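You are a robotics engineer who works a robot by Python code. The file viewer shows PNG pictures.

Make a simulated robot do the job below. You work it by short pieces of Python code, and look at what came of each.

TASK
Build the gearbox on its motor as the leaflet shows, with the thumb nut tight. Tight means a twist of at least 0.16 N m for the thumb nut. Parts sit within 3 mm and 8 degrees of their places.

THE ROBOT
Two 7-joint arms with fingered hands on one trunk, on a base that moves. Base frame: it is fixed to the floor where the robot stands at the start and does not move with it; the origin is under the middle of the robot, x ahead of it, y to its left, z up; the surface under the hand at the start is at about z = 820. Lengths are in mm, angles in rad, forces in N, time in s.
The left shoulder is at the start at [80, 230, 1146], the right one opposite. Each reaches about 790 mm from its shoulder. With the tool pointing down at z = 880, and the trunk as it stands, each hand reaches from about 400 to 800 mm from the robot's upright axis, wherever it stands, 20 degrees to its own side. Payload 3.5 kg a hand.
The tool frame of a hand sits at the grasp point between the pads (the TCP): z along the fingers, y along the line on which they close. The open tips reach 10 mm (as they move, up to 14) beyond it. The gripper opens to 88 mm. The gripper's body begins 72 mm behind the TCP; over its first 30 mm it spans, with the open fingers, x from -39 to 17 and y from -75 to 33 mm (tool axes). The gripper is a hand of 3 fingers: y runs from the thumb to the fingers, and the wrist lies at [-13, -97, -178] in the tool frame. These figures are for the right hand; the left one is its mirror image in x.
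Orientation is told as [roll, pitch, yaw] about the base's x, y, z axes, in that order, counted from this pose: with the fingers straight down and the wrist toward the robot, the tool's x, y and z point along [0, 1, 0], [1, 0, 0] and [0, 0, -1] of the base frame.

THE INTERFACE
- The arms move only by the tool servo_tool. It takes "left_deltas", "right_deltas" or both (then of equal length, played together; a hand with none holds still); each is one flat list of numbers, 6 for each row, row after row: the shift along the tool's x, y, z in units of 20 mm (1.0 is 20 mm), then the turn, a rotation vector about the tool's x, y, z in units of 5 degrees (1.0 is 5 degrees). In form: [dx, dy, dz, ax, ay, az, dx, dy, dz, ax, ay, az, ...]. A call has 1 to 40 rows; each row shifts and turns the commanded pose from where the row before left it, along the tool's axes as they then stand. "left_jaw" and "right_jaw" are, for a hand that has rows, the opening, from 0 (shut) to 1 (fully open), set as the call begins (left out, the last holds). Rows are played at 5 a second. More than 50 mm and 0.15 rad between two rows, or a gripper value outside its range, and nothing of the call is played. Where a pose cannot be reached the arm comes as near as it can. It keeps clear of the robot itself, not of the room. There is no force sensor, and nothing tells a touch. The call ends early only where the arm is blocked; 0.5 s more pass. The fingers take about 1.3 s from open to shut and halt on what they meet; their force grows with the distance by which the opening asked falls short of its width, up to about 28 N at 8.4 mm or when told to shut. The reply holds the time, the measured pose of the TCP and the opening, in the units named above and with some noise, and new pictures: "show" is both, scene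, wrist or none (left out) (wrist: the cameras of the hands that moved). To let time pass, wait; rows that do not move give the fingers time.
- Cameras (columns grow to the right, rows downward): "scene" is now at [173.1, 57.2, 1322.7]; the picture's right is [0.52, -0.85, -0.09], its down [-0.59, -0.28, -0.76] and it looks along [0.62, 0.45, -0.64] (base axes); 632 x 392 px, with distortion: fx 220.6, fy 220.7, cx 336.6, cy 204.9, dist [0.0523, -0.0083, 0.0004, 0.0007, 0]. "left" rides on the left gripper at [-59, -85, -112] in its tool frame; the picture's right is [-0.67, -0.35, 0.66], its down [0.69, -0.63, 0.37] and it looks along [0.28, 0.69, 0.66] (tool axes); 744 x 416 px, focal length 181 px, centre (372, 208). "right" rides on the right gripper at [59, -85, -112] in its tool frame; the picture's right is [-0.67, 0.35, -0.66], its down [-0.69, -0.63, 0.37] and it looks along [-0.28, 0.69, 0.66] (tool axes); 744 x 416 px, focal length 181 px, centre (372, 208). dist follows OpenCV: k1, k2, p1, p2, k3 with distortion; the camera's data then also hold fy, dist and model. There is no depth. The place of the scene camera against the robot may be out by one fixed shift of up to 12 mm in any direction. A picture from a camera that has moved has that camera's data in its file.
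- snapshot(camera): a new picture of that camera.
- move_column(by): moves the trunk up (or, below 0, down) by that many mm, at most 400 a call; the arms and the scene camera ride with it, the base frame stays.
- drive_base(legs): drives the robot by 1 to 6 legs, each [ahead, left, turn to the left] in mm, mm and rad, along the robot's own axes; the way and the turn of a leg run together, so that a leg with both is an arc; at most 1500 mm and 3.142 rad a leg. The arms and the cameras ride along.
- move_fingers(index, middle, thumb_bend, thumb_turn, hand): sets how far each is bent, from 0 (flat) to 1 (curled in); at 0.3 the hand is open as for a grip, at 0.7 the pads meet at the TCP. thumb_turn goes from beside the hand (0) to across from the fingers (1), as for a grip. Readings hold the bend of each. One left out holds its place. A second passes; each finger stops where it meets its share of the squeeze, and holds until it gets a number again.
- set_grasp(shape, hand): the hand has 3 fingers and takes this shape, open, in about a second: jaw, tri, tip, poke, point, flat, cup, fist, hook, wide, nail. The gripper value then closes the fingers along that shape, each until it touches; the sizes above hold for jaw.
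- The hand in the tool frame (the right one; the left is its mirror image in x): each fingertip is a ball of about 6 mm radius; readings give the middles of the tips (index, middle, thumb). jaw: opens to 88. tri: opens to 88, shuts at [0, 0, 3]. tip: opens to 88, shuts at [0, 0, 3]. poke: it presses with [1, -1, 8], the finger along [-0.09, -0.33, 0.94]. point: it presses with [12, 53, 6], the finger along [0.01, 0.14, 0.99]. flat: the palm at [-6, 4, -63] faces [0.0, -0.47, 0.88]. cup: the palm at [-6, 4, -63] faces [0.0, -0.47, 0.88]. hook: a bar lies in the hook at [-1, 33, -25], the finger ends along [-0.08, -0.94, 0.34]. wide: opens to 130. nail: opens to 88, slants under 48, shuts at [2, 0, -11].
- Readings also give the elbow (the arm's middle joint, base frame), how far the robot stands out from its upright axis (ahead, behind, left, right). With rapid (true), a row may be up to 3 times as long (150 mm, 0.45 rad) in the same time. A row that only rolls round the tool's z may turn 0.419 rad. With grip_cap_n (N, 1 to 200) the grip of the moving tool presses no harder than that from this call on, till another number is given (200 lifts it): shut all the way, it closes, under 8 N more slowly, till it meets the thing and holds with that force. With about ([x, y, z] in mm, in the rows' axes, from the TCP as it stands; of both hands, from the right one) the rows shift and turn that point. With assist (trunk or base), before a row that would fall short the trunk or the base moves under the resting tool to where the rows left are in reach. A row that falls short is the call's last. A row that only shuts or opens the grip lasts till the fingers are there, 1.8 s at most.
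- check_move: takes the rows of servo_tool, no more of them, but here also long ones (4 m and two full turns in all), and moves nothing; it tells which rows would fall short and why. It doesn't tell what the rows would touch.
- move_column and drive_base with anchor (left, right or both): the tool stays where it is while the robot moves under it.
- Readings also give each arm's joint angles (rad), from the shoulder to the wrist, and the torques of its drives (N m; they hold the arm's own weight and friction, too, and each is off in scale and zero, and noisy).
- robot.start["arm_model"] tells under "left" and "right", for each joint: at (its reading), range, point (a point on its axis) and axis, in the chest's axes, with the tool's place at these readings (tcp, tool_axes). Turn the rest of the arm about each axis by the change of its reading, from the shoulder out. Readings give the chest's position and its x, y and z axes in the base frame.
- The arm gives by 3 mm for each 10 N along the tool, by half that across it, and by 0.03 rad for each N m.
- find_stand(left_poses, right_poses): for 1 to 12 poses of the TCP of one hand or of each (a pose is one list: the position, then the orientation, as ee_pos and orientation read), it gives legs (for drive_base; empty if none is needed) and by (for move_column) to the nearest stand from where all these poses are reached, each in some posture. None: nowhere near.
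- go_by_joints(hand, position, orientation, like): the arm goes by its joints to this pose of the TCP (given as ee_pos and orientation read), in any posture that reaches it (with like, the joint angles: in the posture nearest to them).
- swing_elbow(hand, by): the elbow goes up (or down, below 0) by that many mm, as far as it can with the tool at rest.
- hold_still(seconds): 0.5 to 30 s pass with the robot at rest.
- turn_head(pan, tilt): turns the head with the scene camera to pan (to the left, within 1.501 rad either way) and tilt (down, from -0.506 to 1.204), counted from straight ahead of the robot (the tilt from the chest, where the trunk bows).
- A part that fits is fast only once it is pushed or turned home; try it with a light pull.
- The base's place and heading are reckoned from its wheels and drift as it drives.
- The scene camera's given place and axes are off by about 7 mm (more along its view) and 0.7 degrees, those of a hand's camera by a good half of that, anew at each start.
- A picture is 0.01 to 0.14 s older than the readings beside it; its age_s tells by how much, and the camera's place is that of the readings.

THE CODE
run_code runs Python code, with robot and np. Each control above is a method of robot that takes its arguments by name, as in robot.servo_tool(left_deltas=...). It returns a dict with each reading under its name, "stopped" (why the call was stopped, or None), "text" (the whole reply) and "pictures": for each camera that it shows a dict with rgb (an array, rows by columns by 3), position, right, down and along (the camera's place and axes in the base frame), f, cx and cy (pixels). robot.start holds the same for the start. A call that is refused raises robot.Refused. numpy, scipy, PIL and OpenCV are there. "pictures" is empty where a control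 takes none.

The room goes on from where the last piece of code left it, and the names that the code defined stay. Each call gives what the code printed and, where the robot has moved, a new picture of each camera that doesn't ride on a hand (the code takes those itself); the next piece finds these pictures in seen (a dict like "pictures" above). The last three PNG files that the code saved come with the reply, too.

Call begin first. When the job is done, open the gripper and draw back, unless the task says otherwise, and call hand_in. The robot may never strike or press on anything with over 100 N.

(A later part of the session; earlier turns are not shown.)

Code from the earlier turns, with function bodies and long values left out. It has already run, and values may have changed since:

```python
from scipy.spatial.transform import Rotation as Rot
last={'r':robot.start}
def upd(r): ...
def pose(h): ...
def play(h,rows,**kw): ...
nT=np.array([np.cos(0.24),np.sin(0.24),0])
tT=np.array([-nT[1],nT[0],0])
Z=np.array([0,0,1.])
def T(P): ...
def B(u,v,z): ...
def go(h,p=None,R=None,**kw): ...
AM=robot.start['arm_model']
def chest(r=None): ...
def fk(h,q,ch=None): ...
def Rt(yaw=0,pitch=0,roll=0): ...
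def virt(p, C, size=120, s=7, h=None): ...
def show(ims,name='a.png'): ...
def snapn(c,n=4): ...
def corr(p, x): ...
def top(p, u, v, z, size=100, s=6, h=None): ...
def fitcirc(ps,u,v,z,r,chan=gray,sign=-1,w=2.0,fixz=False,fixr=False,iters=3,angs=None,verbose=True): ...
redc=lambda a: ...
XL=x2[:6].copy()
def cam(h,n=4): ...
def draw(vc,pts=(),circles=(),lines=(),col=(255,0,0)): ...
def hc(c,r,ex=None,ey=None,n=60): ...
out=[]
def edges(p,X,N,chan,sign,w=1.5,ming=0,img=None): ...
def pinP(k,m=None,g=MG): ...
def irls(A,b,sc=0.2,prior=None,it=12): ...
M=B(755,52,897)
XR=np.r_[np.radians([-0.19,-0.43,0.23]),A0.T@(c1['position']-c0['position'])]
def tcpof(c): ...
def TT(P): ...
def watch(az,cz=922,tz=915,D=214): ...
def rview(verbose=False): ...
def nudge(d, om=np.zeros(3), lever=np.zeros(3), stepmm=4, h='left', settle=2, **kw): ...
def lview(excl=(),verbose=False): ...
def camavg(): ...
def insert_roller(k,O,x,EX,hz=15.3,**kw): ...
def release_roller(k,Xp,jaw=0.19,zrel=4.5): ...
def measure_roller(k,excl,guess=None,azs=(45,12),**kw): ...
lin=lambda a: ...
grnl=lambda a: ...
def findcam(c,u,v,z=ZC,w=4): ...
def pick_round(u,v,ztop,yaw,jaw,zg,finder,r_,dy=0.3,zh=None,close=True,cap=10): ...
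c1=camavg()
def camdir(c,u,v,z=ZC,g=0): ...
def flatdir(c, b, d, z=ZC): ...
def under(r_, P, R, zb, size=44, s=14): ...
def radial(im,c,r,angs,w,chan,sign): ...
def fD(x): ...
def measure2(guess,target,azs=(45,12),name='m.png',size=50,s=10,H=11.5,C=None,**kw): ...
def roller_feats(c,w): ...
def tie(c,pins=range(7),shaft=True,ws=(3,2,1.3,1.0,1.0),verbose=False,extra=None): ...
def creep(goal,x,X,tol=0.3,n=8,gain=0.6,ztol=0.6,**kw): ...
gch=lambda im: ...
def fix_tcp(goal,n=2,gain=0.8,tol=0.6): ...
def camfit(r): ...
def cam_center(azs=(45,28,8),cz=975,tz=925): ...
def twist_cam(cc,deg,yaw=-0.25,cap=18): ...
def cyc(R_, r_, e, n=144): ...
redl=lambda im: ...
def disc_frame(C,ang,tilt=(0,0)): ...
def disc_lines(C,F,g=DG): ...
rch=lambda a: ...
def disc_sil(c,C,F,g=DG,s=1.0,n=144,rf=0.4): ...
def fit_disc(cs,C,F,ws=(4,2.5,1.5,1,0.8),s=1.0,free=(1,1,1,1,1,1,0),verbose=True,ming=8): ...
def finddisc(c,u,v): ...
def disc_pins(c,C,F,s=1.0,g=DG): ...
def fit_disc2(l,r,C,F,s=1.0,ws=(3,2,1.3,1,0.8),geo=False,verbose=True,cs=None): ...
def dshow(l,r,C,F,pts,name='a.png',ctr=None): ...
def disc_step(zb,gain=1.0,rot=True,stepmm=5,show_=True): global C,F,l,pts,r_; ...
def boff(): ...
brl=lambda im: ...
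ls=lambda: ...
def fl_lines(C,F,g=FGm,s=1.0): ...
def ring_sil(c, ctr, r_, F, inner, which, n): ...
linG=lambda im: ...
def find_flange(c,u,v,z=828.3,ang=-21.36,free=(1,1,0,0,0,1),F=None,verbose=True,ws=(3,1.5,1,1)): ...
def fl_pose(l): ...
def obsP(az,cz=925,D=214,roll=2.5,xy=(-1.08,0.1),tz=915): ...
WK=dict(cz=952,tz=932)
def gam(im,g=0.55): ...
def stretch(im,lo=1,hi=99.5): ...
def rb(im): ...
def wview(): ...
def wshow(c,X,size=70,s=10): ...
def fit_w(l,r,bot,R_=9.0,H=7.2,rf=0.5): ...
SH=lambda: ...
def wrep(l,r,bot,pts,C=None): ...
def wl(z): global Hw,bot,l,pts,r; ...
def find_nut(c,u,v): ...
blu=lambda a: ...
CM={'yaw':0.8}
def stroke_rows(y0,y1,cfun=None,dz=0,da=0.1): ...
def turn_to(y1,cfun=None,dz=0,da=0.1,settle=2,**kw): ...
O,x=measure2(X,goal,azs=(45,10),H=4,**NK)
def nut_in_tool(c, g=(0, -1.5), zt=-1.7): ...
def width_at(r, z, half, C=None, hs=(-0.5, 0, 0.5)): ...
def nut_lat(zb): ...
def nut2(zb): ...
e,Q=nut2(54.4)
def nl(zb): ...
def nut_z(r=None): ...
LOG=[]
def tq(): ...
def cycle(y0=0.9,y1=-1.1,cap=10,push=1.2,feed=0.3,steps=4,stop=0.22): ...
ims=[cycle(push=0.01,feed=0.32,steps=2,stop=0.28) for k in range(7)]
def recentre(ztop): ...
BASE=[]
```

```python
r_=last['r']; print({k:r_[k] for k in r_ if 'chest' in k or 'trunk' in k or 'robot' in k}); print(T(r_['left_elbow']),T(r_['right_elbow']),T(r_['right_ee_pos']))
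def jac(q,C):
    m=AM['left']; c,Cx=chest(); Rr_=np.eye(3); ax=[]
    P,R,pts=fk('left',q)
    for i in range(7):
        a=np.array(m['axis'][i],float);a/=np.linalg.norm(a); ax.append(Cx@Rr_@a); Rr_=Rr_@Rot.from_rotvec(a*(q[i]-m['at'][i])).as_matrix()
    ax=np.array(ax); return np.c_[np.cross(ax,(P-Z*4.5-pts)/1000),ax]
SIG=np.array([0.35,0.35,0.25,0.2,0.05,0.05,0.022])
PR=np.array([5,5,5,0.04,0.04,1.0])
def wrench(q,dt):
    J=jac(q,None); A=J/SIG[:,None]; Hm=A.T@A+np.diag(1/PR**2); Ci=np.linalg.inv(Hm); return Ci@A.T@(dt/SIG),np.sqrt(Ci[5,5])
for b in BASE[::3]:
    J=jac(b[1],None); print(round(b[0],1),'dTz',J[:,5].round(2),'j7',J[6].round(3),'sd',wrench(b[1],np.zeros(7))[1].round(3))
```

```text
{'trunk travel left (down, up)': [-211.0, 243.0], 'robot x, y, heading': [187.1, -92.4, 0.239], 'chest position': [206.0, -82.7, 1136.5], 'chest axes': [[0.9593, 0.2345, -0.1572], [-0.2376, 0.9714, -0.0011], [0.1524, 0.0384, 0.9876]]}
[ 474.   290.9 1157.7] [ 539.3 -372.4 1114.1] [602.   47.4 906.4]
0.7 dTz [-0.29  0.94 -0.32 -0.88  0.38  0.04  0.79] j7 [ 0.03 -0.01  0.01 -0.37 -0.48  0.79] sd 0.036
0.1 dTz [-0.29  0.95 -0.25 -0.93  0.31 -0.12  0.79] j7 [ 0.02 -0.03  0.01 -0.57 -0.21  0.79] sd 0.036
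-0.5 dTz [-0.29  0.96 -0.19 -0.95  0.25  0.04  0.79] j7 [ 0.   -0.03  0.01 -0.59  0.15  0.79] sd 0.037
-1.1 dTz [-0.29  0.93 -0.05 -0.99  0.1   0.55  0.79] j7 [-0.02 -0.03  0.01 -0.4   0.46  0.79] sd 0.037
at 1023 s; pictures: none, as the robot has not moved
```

```python
print(jac(BASE[3][1],None)[:,2].round(2))
by=np.array([b[0] for b in BASE]); bt=np.array([b[2] for b in BASE])
PF=[np.polyfit(by,bt[:,j],2 if j<6 else 0) for j in range(7)]
def est():
    y=CM['yaw']; dt=tq()-np.array([np.polyval(p,y) for p in PF]); return wrench(np.array(last['r']['left_joint angles']),dt)[0]
def cycle2(y0=0.9,y1=-1.1,cap=10,da=0.2,lim=0.22,ztop=None,release=True):
    if abs(CM['yaw']-y0)>1e-6: turn_to(y0,da=0.2)
    if ztop: recentre(ztop)
    play('left',[[0]*6],left_jaw=0,grip_cap_n=cap); w=last['r']['left_gripper_width']; W=[]
    for y in np.linspace(y0,y1,int(round((y0-y1)/da))+1)[1:]:
        r_=turn_to(y,settle=1); W.append(est())
        if r_['stopped'] or (len(W)>1 and min(abs(W[-1][5]),abs(W[-2][5]))>lim): print('resists at',y); break
    W=np.array(W); print('w',w,'Tz',W[:,5].round(2),'|F|',np.linalg.norm(W[:,:3],axis=1).round(0))
    r=rview(); vg=virt(r,M+Z*40,70,7)
    if release:
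        play('left',[[0]*6]*2,left_jaw=0.47); r=rview(); print('  z',np.array(nut_z(r)),'tcp',T(pose('left')[0]))
    return vg,W
ims=[]
for k in range(3):
    vg,W=cycle2(); ims.append(vg)
    if np.abs(W[-2:,5]).mean()>0.13: break
show(ims)
```

```text
[ 0.51  0.15  0.36 -0.1  -0.08 -0.    0.01]
w 21.6 Tz [-0.08 -0.02  0.04 -0.11 -0.08 -0.02 -0.08 -0.09 -0.05 -0.12] |F| [2. 3. 7. 5. 4. 6. 5. 6. 5. 5.]
  z [42.95 56.25 41.75] tcp [754.2  51.4 953.3]
w 20.4 Tz [-0.06 -0.08 -0.1   0.   -0.08 -0.08  0.01 -0.03 -0.05 -0.14] |F| [3. 3. 3. 3. 2. 2. 2. 3. 3. 1.]
  z [42.85 55.85 41.65] tcp [755.   50.1 953.2]
w 22.6 Tz [-0.15 -0.18 -0.21 -0.18 -0.25 -0.08 -0.18 -0.13 -0.19 -0.14] |F| [2. 3. 7. 4. 6. 5. 3. 3. 3. 1.]
  z [42.85 55.9  41.65] tcp [754.5  50.2 951.8]
at 1067 s; pictures: scene, a.png
```

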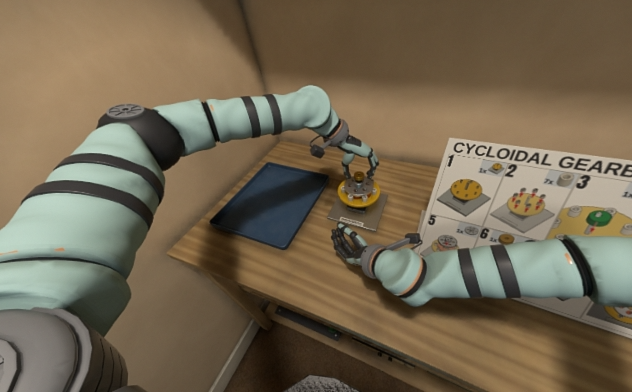

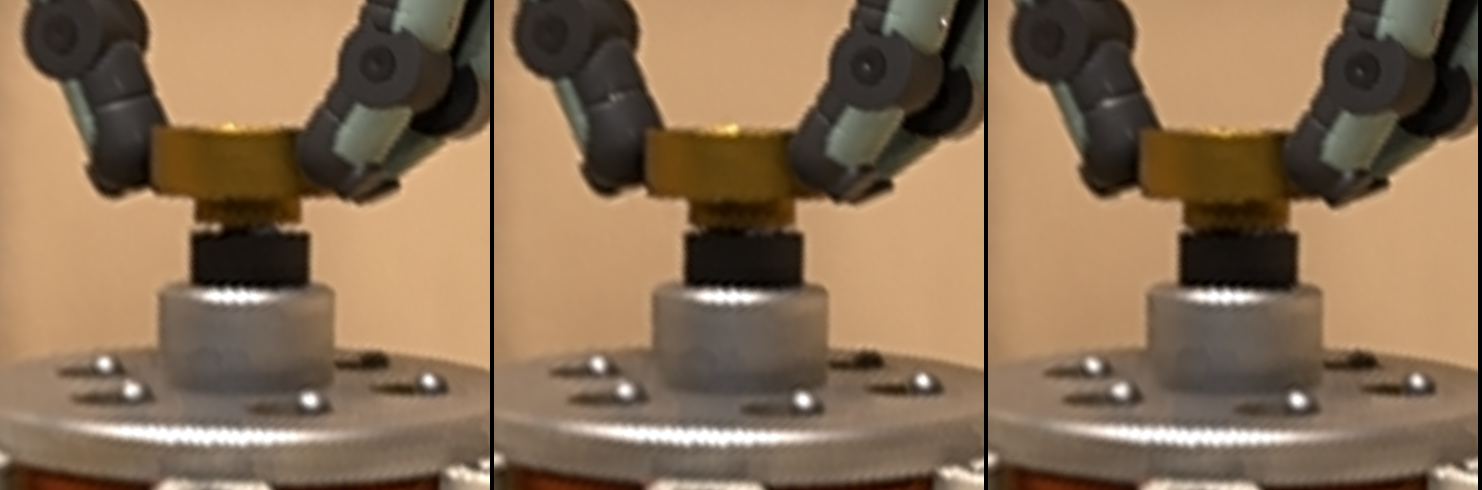

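```python
r=rview(); before=virt(r,M+Z*35,100,7)
vg,W=cycle2(y0=0.6,y1=-0.6,cap=20,da=0.1,lim=0.33,ztop=55.9,release=False)
print(np.round(W,2)); print(last['r']['left_fingertips'],last['r']['chest position'])
r=rview(); show([before,virt(r,M+Z*35,100,7)])
```

```text
recentre [ 0.41 -0.2  -0.91]
w 19.9 Tz [-0.14 -0.15 -0.16 -0.27 -0.32 -0.16 -0.17 -0.21 -0.23 -0.19 -0.22 -0.03] |F| [ 3.  2.  1.  4.  4.  8. 12. 13. 15. 17. 17. 14.]
[[-2.49 -0.17  1.13 -0.01  0.01 -0.14]
 [-0.78 -1.74  0.82  0.    0.02 -0.15]
 [-0.57  1.32  0.   -0.01  0.01 -0.16]
 [-3.13  2.31  0.2  -0.    0.   -0.27]
 [-2.79  2.95  0.68  0.    0.   -0.32]
 [-1.92  7.49  0.8   0.01 -0.   -0.16]
 [ 2.6  11.41 -2.4   0.02  0.   -0.17]
 [ 0.19 12.99  1.19 -0.    0.01 -0.21]
 [ 3.66 14.53  0.38 -0.01  0.01 -0.23]
 [ 9.51 14.23 -0.46 -0.   -0.   -0.19]
 [11.01 12.39 -0.95 -0.01  0.02 -0.22]
 [ 2.83 13.67  0.27 -0.    0.01 -0.03]]
[[-7.1, 2.5, 1.3], [7.6, 12.2, 2.4], [-8.8, -0.6, -2.3]] [202.6, -88.0, 1146.4]
at 1080 s; pictures: scene, a.png
```

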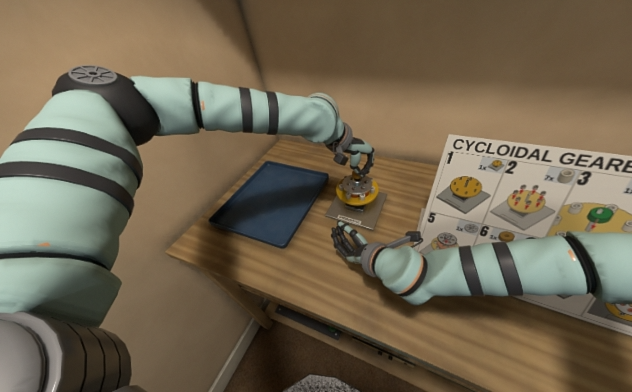

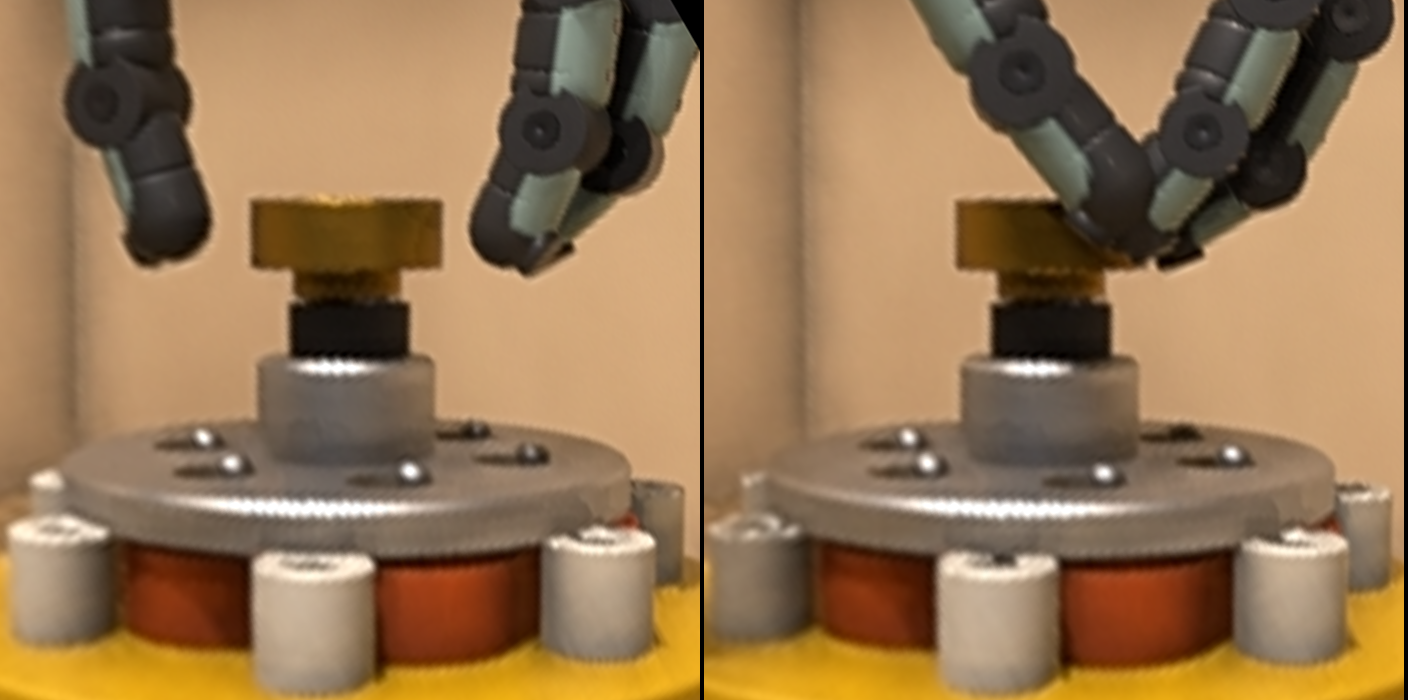

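```python
play('left',[[0]*6]*3,left_jaw=0.5); print(last['r']['left_fingertips'],est().round(2),T(pose('left')[0]))
r=rview(verbose=True); l=lview(verbose=True); print(np.array(nut_z(r)))
P,Rc=tcpof(l); print('axis in tool',Rc.T@(M+Z*55.9-P))
show([virt(r,M+Z*35,100,7),virt(l,M+Z*35,110,6)])
```

```text
[[-7.9, 28.2, 2.7], [7.8, 27.9, 2.4], [-0.1, -29.0, 2.9]] [-0.04 -0.19  0.13 -0.    0.01 -0.05] [757.5  49.6 950.5]
tie right [ 1.6 -1.1  1.1] [ 0.27 -0.35 -0.04] bias [-0.    0.    0.   -0.04] 123 inl 91 0.18
tie left [ 4.3 -3.1  0.9] [ 0.1  -0.41 -1.58] bias [-0.   -0.24  0.32  0.  ] 156 inl 132 0.11
[42.95 55.7  41.65]
axis in tool [ 0.43 -4.22 -1.42]
at 1082 s; pictures: scene, a.png
```

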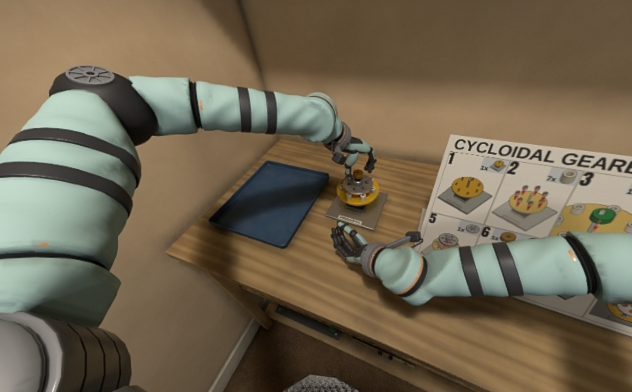

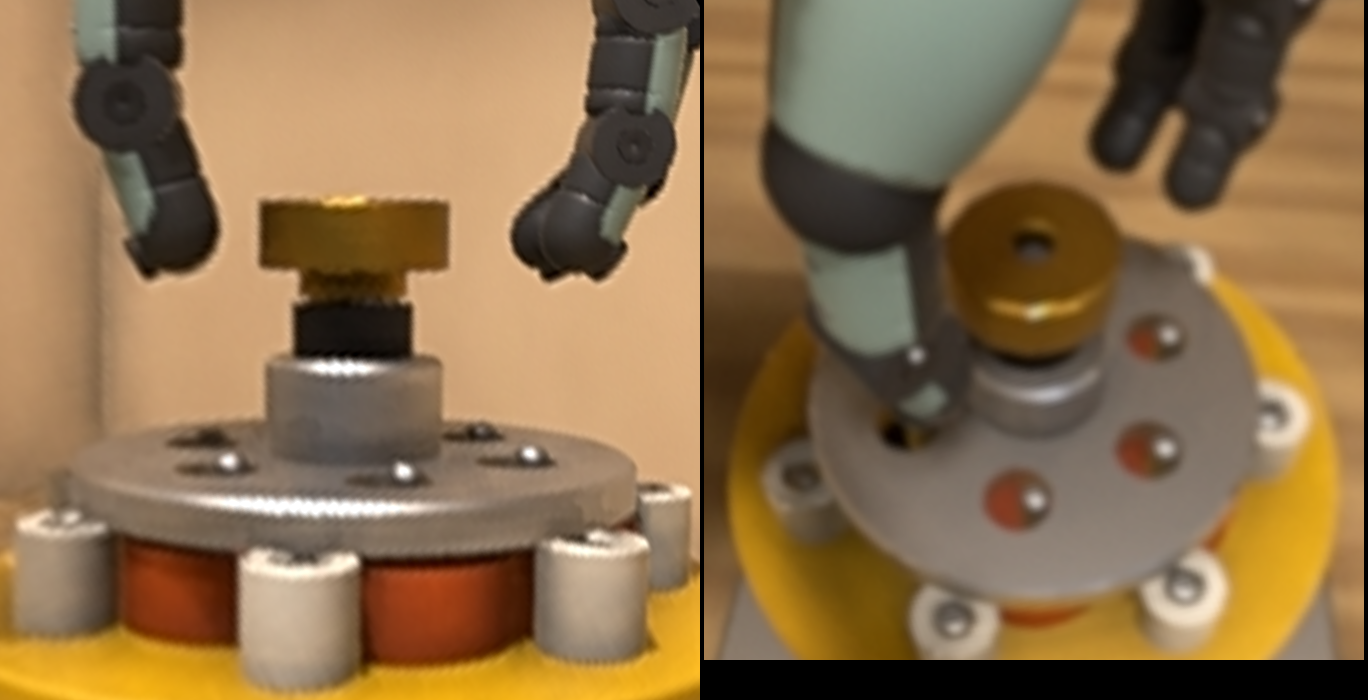

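```python
def untied(c): return corr(c['raw'],XL if c['hand']=='left' else XR)
old=untied(O[2]['l']); 
turn_to(0.8,da=0.2); new=untied(cam('left',4))
print(T(old['position']),T(new['position']))
show([top(old,735,20,826,260,3),top(new,735,20,826,260,3)])
ro=untied(Q[1]['r']); rn=untied(cam('right',4)); print(T(ro['position']),T(rn['position']))
show([virt(ro,M-Z*30,200,4),virt(rn,M-Z*30,200,4)],'b.png')
```

```text
[ 740.   -48.5 1072.3] [ 741.9  -46.8 1059.4]
[606.6 -97.3 950. ] [605.3 -98.2 950.1]
at 1084 s; pictures: scene, a.png, b.png
```

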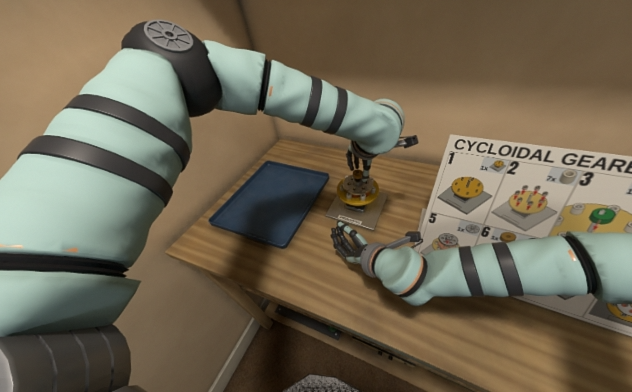

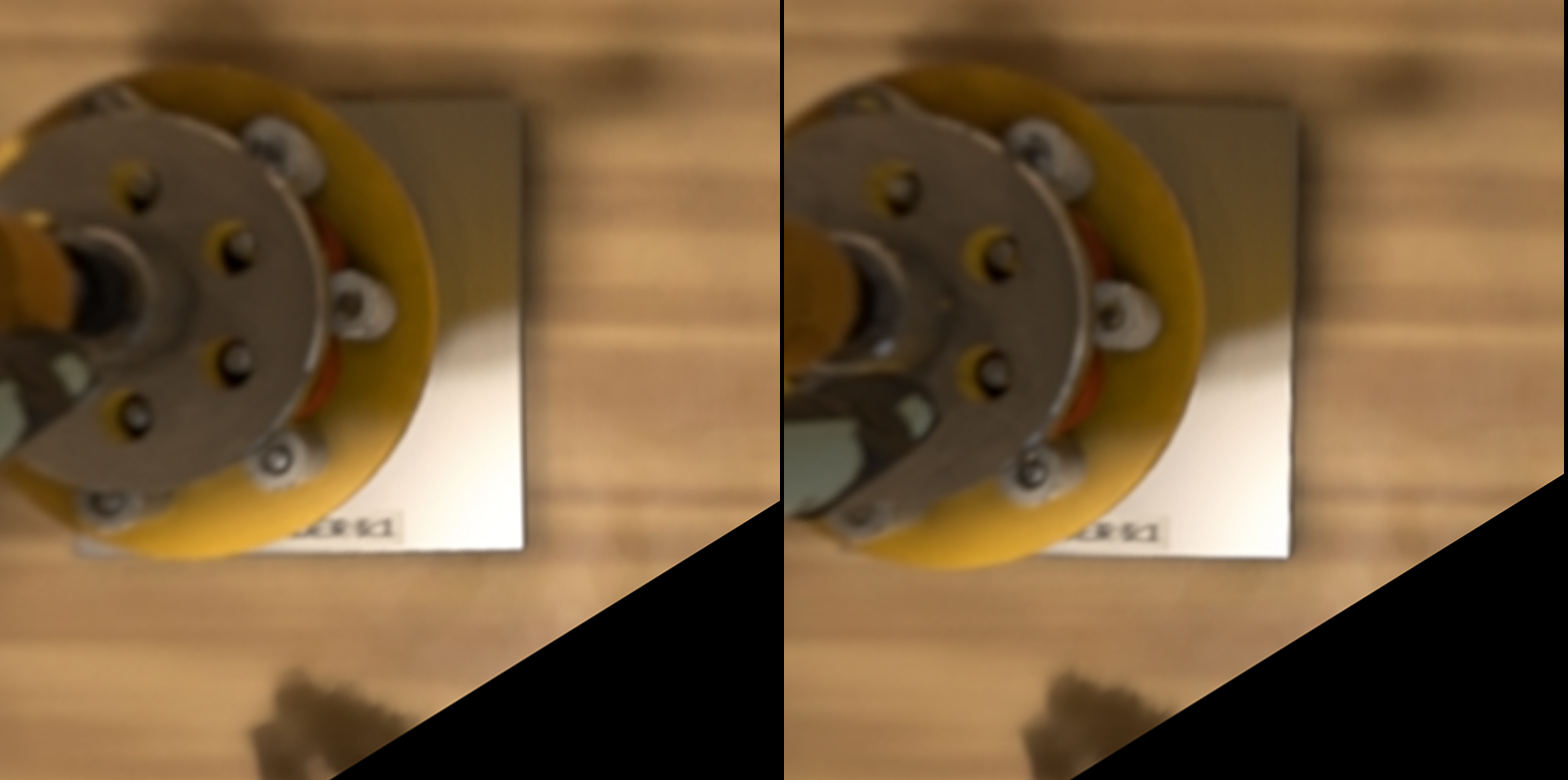

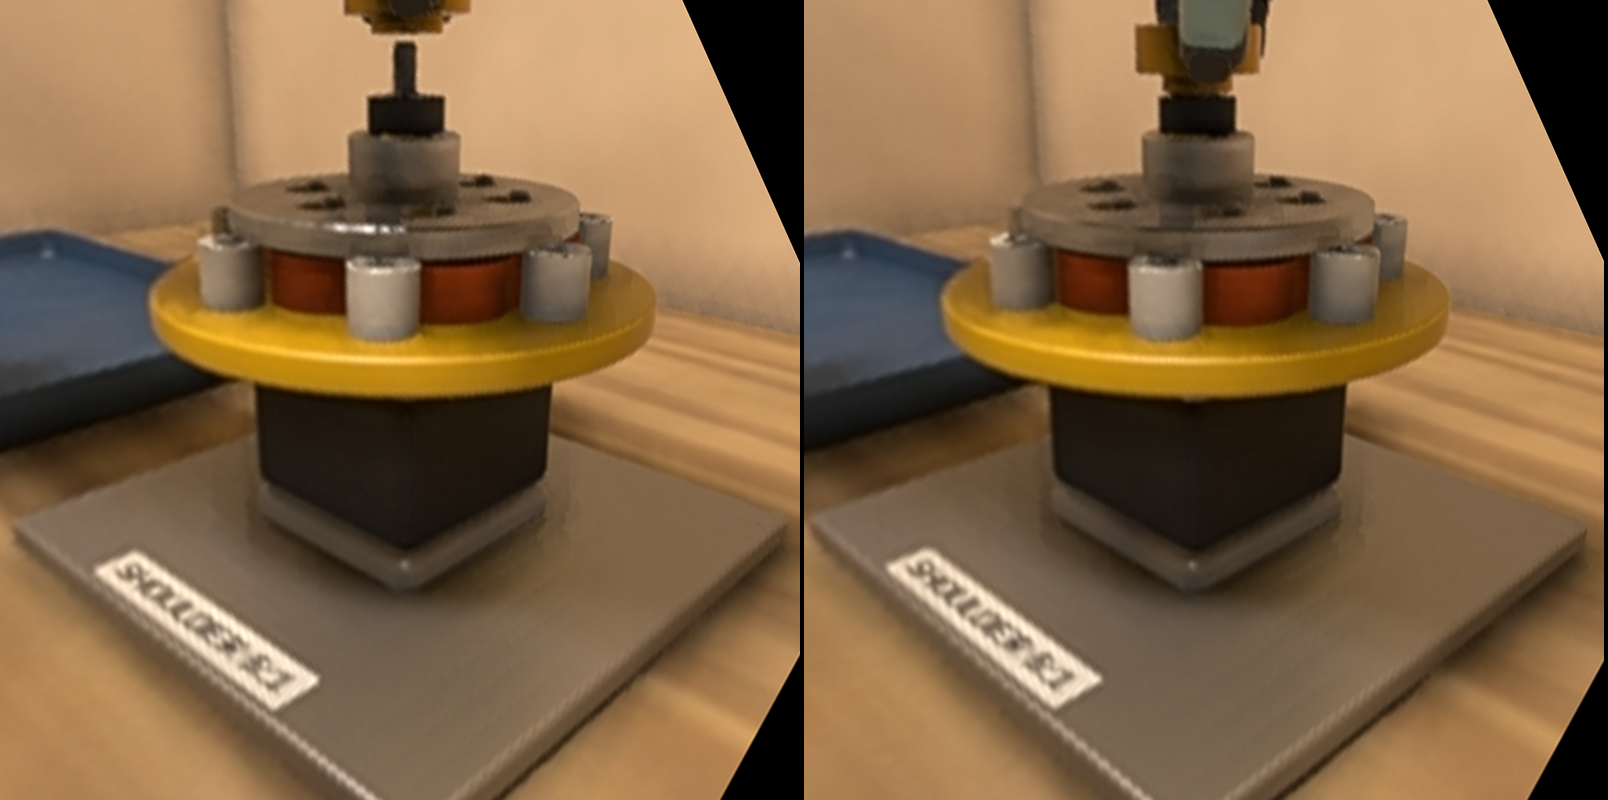

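```python
turn_to(0.3,da=0.2)
def recentre2(ztop,bias=(-1.2,-0.3),n=2):
    for k in range(n):
        c=lview(); P,Rc=tcpof(c); a=Rc.T@(M+Z*ztop-P); print('axis in tool',a,'tie',TT(c['off']))
        e=a-np.array([bias[0],bias[1],0.0])
        if np.abs(e).max()<0.8: break
        nudge(pose('left')[1]@e*0.8,settle=3)
    return c
c=recentre2(55.8,n=3)
c=lview(); P,Rc=tcpof(c); print(Rc.T@(M+Z*55.8-P),T(pose('left')[0]))
r=rview(); show([draw(virt(c,M+Z*50,60,10),lines=[hc(M+Z*55.8,13.6),hc(M+Z*55.8,3.4)]),virt(r,M+Z*50,60,10)])
```

```text
axis in tool [ 2.65 -1.4  -0.87] tie [-0.05 -0.85  0.07]
axis in tool [-1.16  0.47 -0.35] tie [ 1.15  0.17 -0.04]
[-1.16  0.55 -0.15] [753.4  53.1 951.7]
at 1086 s; pictures: scene, a.png
```

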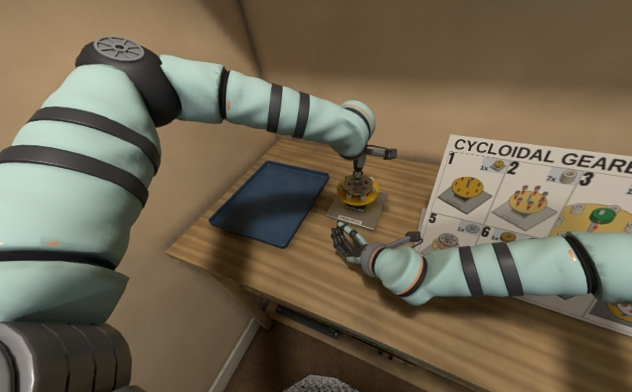

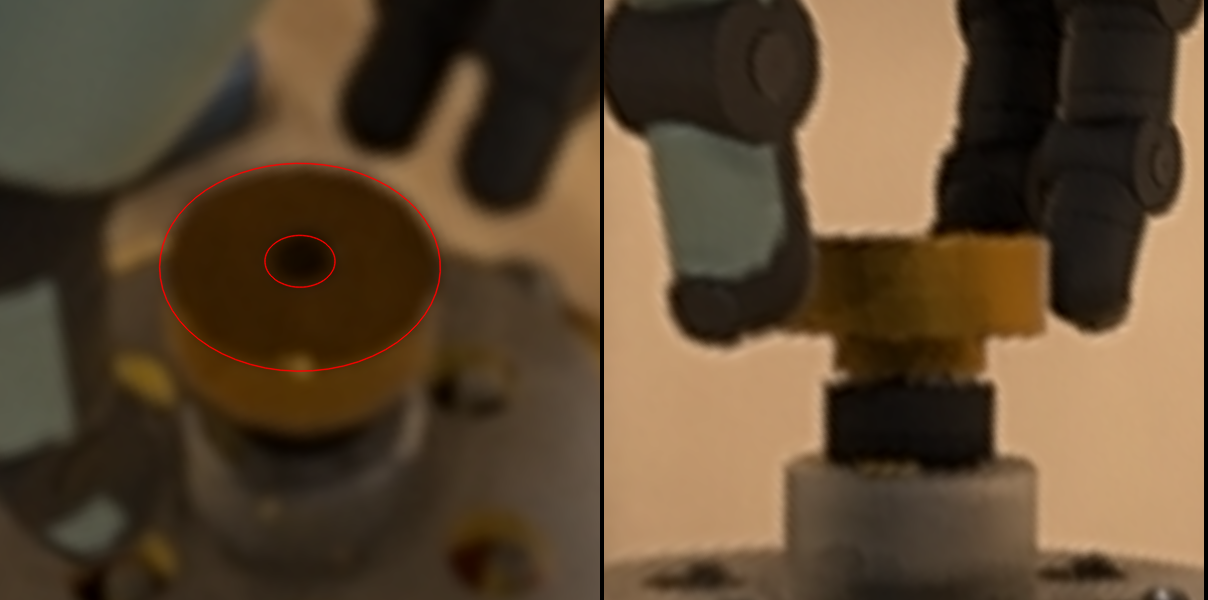

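```python
def tqavg(n=2):
    ts=[tq()]
    for k in range(n-1): upd(robot.hold_still(seconds=0.5)); ts.append(tq())
    return np.mean(ts,0)
ys=np.arange(0.25,-0.16,-0.05); bs=[]
for y in ys: turn_to(y,settle=1); bs.append(tq())
bs=np.array(bs); print(bs[:,6], bs.std(0).round(2)); P2=[np.polyfit(ys,bs[:,j],1 if j<6 else 0) for j in range(7)]
def est2(t): return wrench(np.array(last['r']['left_joint angles']),t-np.array([np.polyval(p,CM['yaw']) for p in P2]))[0]
turn_to(0.3); c=recentre2(55.8,n=2)
def twist(cap,lim=0.3):
    play('left',[[0]*6],left_jaw=0,grip_cap_n=cap); print('shut',est2(tqavg()).round(2),last['r']['left_fingertips']); ims=[]; n=0
    for y in ys:
        turn_to(y,settle=1); t=tqavg(); w=est2(t); print(round(y,2),'Tz %.2f'%w[5],'F',w[:3].round(1),'t7 %.3f'%t[6],last['r']['left_fingertips'])
        ims.append(virt(untied(cam('right',2)),M+B(-1,4,48),44,5)); n+=w[5]<-lim
        if n>=2 or np.hypot(*w[:2])>8: break
    play('left',[[0]*6]*2,left_jaw=0.5); print('open',est2(tqavg()).round(2))
    show(ims)
twist(22)
```

```text
[0.03 0.03 0.03 0.09 0.08 0.08 0.04 0.07 0.03] [0.32 0.45 0.14 0.24 0.04 0.06 0.02]
axis in tool [-0.61  0.42  0.86] tie [ 1.28  0.59 -0.45]
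axis in tool [-0.98 -0.28  0.34] tie [ 2.43  0.07 -1.05]
shut [-2.83 -1.02  1.66  0.01 -0.01 -0.04] [[-7.8, 15.9, 2.8], [7.0, 14.9, 3.2], [-0.6, -17.7, 2.1]]
0.25 Tz -0.08 F [-2.5 -1.9 -1.5] t7 -0.030 [[-9.2, 14.9, 4.6], [7.4, 14.9, 4.5], [0.8, -17.4, 1.9]]
0.2 Tz -0.08 F [-3.  -1.8 -1.8] t7 -0.040 [[-9.2, 14.9, 4.6], [8.1, 14.1, 3.5], [0.3, -16.5, 2.1]]
0.15 Tz -0.12 F [-3.4 -4.2  0.1] t7 0.000 [[-8.7, 16.5, 4.2], [8.1, 14.1, 3.5], [-1.1, -17.0, 1.3]]
0.1 Tz -0.05 F [-2.7 -2.3 -0.4] t7 0.020 [[-8.4, 15.6, 4.2], [8.1, 14.1, 3.5], [-1.1, -17.0, 1.3]]
0.05 Tz -0.14 F [-1.4 -2.4 -2.3] t7 -0.035 [[-8.4, 15.6, 4.2], [8.1, 14.1, 3.5], [-1.1, -17.0, 1.3]]
0.0 Tz -0.21 F [-0.8 -2.8 -1.8] t7 -0.055 [[-8.4, 15.6, 4.2], [8.1, 14.1, 3.5], [-1.1, -17.0, 1.3]]
-0.05 Tz -0.26 F [-2.4 -1.6 -2.2] t7 -0.160 [[-6.1, 15.3, 2.4], [6.9, 13.5, 3.2], [-1.1, -17.0, 1.3]]
-0.1 Tz -0.27 F [-2.6 -0.8 -2.4] t7 -0.190 [[-5.7, 15.8, 3.1], [6.2, 14.9, 2.9], [-1.1, -17.0, 1.3]]
-0.15 Tz -0.30 F [-0.9 -2.3 -2.1] t7 -0.145 [[-7.5, 15.4, 3.1], [6.2, 14.9, 2.9], [0.5, -16.5, 2.1]]
open [ 0.04 -0.13 -0.02  0.    0.    0.01]
at 1109 s; pictures: scene
```

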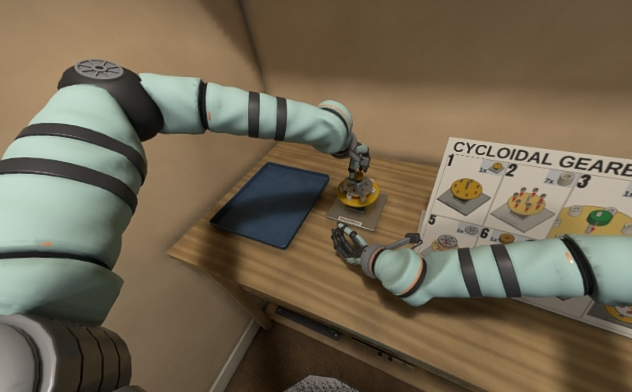

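```python
Pg,Rg=pose('left'); print(T(Pg),last['r']['chest position'])
def overhead():
    nudge(Z*35,stepmm=7); go('left',B(750,158,987),Rt(1.0),step=20); go('left',B(750,158,945),Rt(1.0),step=15)
    c=camavg(); c['rgb']=snapn('left',8)['rgb']; print('cam',T(c['position']),'elbow',T(last['r']['left_elbow'])); return c
def facets(c,u=754,v=56):
    xx=fitcirc([c],u,v,952.8,13.6,chan=redc,sign=-1,fixz=True,w=3.0,verbose=False); C=B(*xx[:3])
    a=np.radians(np.arange(0,360,1.0)); D=np.cos(a)[:,None]*nT+np.sin(a)[:,None]*tT; out=[]
    for ch,sg in ((blu,1),(redc,-1)):
        t,ok,gm=edges(c,C+D*xx[3],D,ch,sg,1.0,3); A=np.c_[np.ones(360),np.cos(a),np.sin(a),np.cos(2*a),np.sin(2*a),np.cos(3*a),np.sin(3*a),np.cos(16*a),np.sin(16*a)]
        p,res=irls(A[ok],t[ok],sc=0.1); out.append((round(np.degrees(np.arctan2(p[-1],p[-2]))/16,2),round(np.hypot(p[-1],p[-2]),3),int(ok.sum())))
    return xx,out
def pins_angle(c,u,v):
    # heading of the motor from its rollers
    Ps=np.array([T(pinP(k))[:2]-[755,52] for k in range(7)]); th=-np.radians(1.4); Rz=np.array([[np.cos(th),-np.sin(th)],[np.sin(th),np.cos(th)]]); F=[]
    for p in Ps@Rz.T+[u,v]: F.append(fitcirc([c],p[0],p[1],910.8,6.9,chan=blu,sign=-1,fixz=True,fixr=True,w=2.5,verbose=False)[:2])
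    F=np.array(F); F0=F-F.mean(0); P0=Ps-Ps.mean(0); return np.degrees(np.arctan2((P0[:,0]*F0[:,1]-P0[:,1]*F0[:,0]).sum(),(P0*F0).sum())),F.mean(0)
c1=overhead(); xx,out=facets(c1); print(xx,out,pins_angle(c1,*xx[:2]))
show([top(c1,xx[0],xx[1],952.8,40,18),top(c1,xx[0],xx[1],915,140,5)])
```

```text
[753.9  53.3 951.3] [200.9, -85.3, 1149.5]
cam [ 757.6   58.7 1051.7] elbow [ 484.8  254.  1232.7]
Traceback (most recent call last):
  File "code164", line 17, in <module>
    c1=overhead(); xx,out=facets(c1); print(xx,out,pins_angle(c1,*xx[:2]))
                                                   ~~~~~~~~~~^^^^^^^^^^^^
  File "code164", line 15, in pins_angle
    for p in Ps@Rz.T+[u,v]: F.append(fitcirc([c],p[0],p[1],910.8,6.9,chan=blu,sign=-1,fixz=True,fixr=True,w=2.5,verbose=False)[:2])
                                     ~~~~~~~^^^^^^^^^^^^^^^^^^^^^^^^^^^^^^^^^^^^^^^^^^^^^^^^^^^^^^^^^^^^^^^^^^^^^^^^^^^^^^^^^^
  File "code29", line 32, in fitcirc
    s=least_squares(f,x,loss='cauchy',f_scale=0.25); x=s.x
  File "code29", line 31, in f
    return np.r_[np.concatenate(res),(y[2]-z)*(100 if fixz else 0.001),(y[3]-r)*(100 if fixr else 0.001)]
                 ~~~~~~~~~~~~~~^^^^^
ValueError: need at least one array to concatenate
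at 1115 s; pictures: scene
```

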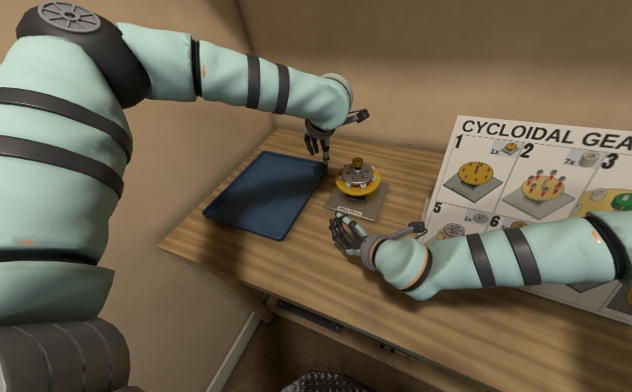

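```python
print(xx,out)
show([top(c1,xx[0],xx[1],952.8,40,18),top(c1,xx[0],xx[1],915,140,5)])
```

```text
[754.12  52.8  952.8   12.93] [(np.float64(10.57), np.float64(0.03), 331), (np.float64(5.11), np.float64(0.01), 354)]
at 1115 s; pictures: a.png
```

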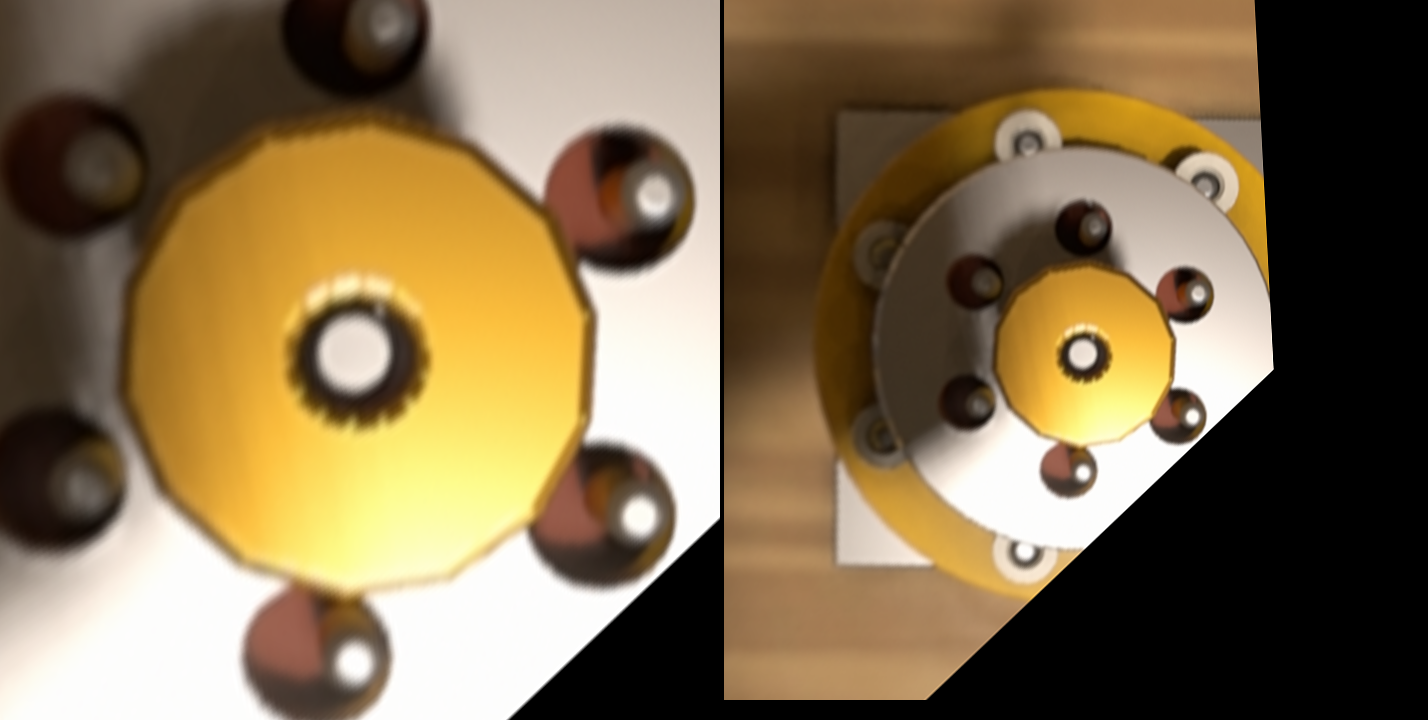

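```python
def facets(c,u=754.1,v=52.8):
    xx=fitcirc([c],u,v,952.8,13.0,chan=redc,sign=-1,fixz=True,w=3.0,verbose=False); C=B(*xx[:3])
    a=np.radians(np.arange(0,360,1.0)); D=np.cos(a)[:,None]*nT+np.sin(a)[:,None]*tT; out=[]
    for ch,sg in ((blu,1),(redc,-1)):
        t,ok,gm=edges(c,C+D*xx[3],D,ch,sg,1.0,3); A=np.c_[np.ones(360),np.cos(a),np.sin(a),np.cos(2*a),np.sin(2*a),np.cos(3*a),np.sin(3*a),np.cos(14*a),np.sin(14*a)]
        p,res=irls(A[ok],t[ok],sc=0.1); out.append((round(float(np.degrees(np.arctan2(p[-1],p[-2]))/14),2),round(float(np.hypot(p[-1],p[-2])),3),int(ok.sum())))
    return xx,out
print(facets(c1))
go('left',B(750,158,987),Rt(1.0),step=15); go('left',Pg+Z*35,Rt(0.3),step=20); nudge(-Z*35,stepmm=7); CM['yaw']=0.3
c=recentre2(55.8,n=3); print(T(pose('left')[0]))
twist(22,lim=0.24)
```

```text
(array([754.11,  52.8 , 952.8 ,  12.92]), [(-3.63, 0.125, 331), (-4.39, 0.118, 354)])
axis in tool [-2.46 -0.94 -2.56] tie [ 1.49 -0.99 -0.35]
axis in tool [-1.48 -0.48 -0.27] tie [ 2.01 -0.41  0.13]
[754.4  54.  951.8]
shut [-0.03 -1.4   0.85  0.02 -0.01 -0.  ] [[-8.8, 15.7, 3.1], [9.3, 15.3, 3.4], [0.1, -17.6, 2.1]]
0.25 Tz -0.07 F [0.3 0.8 0.7] t7 -0.010 [[-7.3, 15.1, 3.6], [9.6, 13.9, 2.8], [-0.9, -16.9, 2.6]]
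0.2 Tz -0.20 F [ 2.1 -1.8  0.5] t7 -0.005 [[-7.8, 15.1, 3.7], [8.2, 14.2, 4.1], [-2.2, -18.3, 1.3]]
0.15 Tz -0.17 F [-0.2 -4.7 -0. ] t7 0.040 [[-7.8, 15.1, 3.7], [7.0, 14.2, 3.7], [2.2, -17.1, 1.2]]
0.1 Tz -0.21 F [ 1.7 -7.   0.1] t7 0.110 [[-8.1, 15.3, 4.0], [6.4, 13.2, 3.2], [2.2, -17.1, 1.2]]
0.05 Tz -0.15 F [ 1.7 -8.  -0. ] t7 0.195 [[-4.6, 15.7, 4.3], [8.6, 13.4, 3.1], [1.0, -17.1, 1.2]]
open [-0.03  0.03  0.03  0.01 -0.01  0.03]
at 1129 s; pictures: scene, a.png
```

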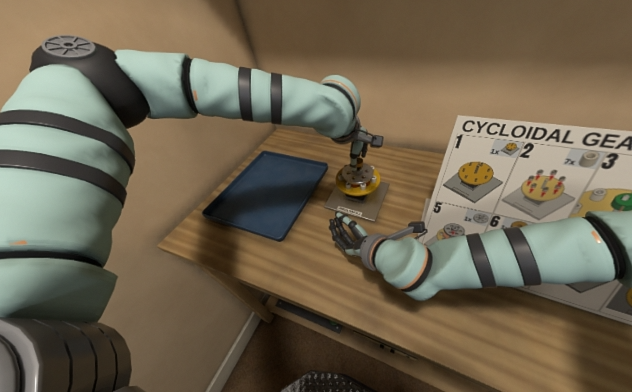

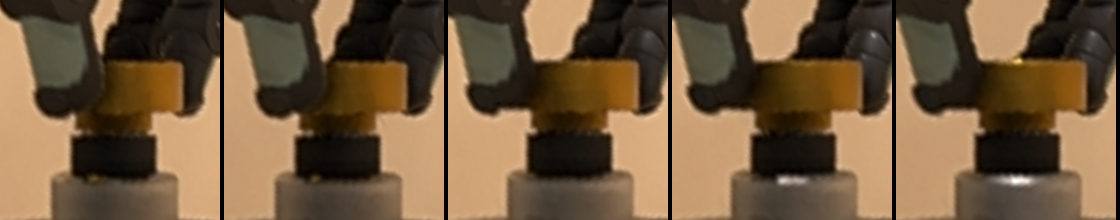

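```python
Pg,Rg=pose('left')
c2=overhead(); xx2,out2=facets(c2); print(xx2,out2)
def hole_angle(c,u,v):
    # flange holes round the axis: their mean angle, mod 60
    F=[]
    for k in range(6):
        a=np.radians(-3.5+60*k)
        try: F.append(fitcirc([c],u+24.2*np.cos(a),v+24.2*np.sin(a),916.5,5.5,chan=blu,sign=1,fixz=True,w=2.0,verbose=False)[:2])
        except Exception as e: F.append([np.nan,np.nan])
    F=np.array(F); F0=F-np.nanmean(F,0); return np.round((np.degrees(np.arctan2(F0[:,1],F0[:,0]))+30)%60-30,1),np.nanmean(F,0)
print(hole_angle(c1,754,52.8),hole_angle(c2,*xx2[:2]))
show([top(c1,xx[0],xx[1],952.8,44,16),top(c2,xx2[0],xx2[1],952.8,44,16)])
```

```text
cam [ 755.4   58.1 1051. ] elbow [ 482.3  264.1 1223.7]
[753.26  53.45 952.8   12.99] [(-3.85, 0.13, 332), (-4.48, 0.118, 354)]
(array([-3.4, -3.5, -3.7, -3.7, -3.5, -3.4]), array([754.28,  52.36])) (array([-3.6, -3.7, -3.7, -3.7, -3.7, -3.6]), array([753.45,  53.08]))
at 1134 s; pictures: scene, a.png
```

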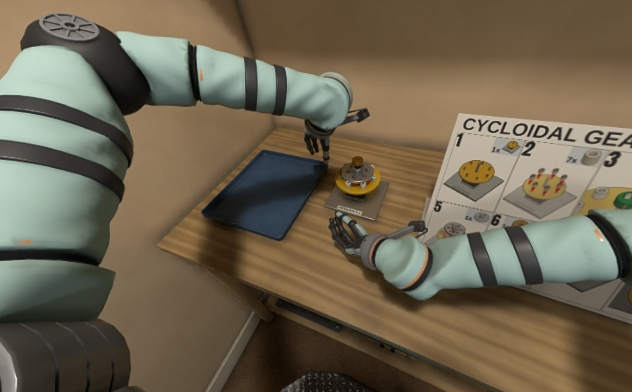

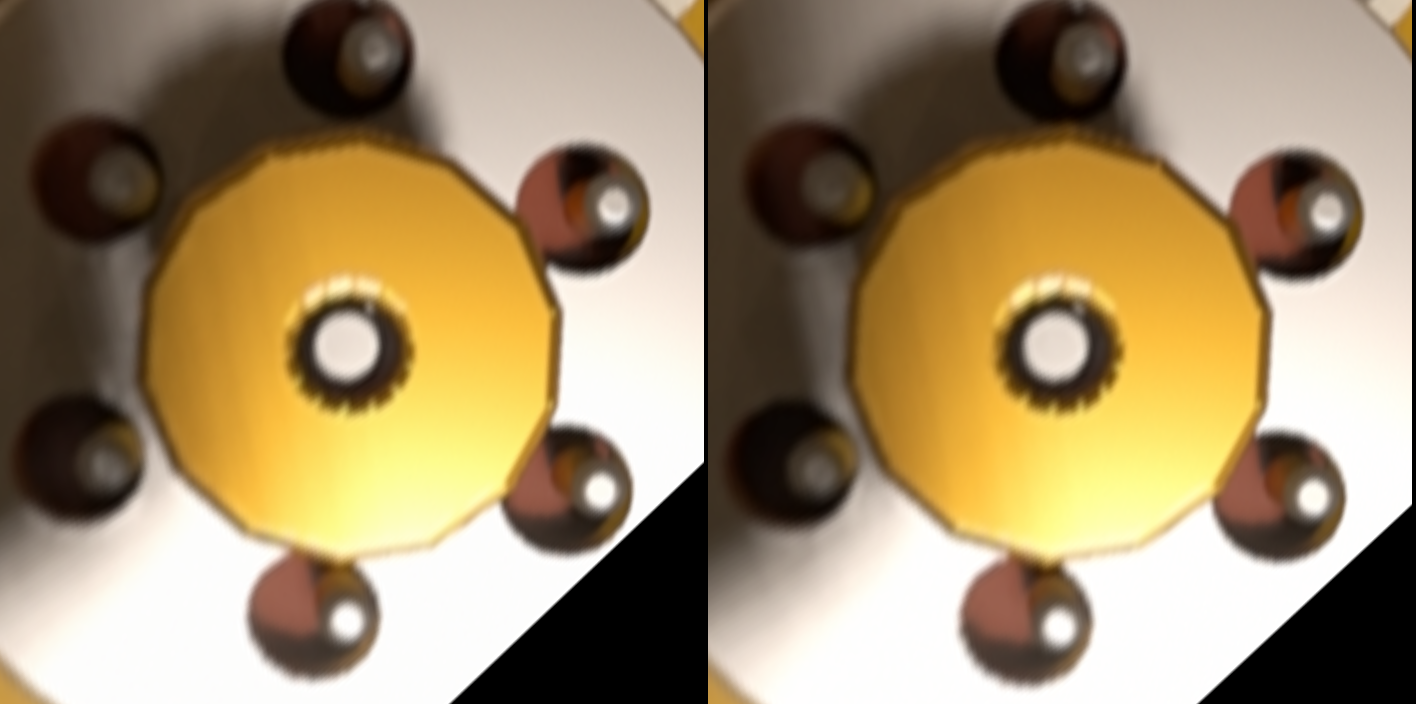

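```python
go('left',B(750,158,1010),Rt(1.0),step=15)
go('left',B(790,130,1010),Rt(0.6),step=20); ct=camavg(); print(T(ct['position']),T(last['r']['left_elbow']))
go('left',B(730,230,1030),Rt(0.3),step=20); print(T(last['r']['left_elbow']))
ra=rview(); watch(12,**WK); rb_=rview(); watch(45,**WK)
Mn=M+B(-1.2,2.5,0)-B(0,0,0)
show([virt(ra,M+Z*22,135,6,90),virt(rb_,M+Z*22,135,6,90)])
show([top(ct,754,54,912,150,5)],'b.png')
print(np.array(nut_z(ra)),np.array(nut_z(rb_)))
```

```text
[ 757.8   37.3 1118.1] [ 476.6  265.7 1228.8]
[ 377.8  354.7 1222.2]
[43.   55.9  41.85] [43.85 55.8  41.8 ]
at 1143 s; pictures: scene, a.png, b.png
```

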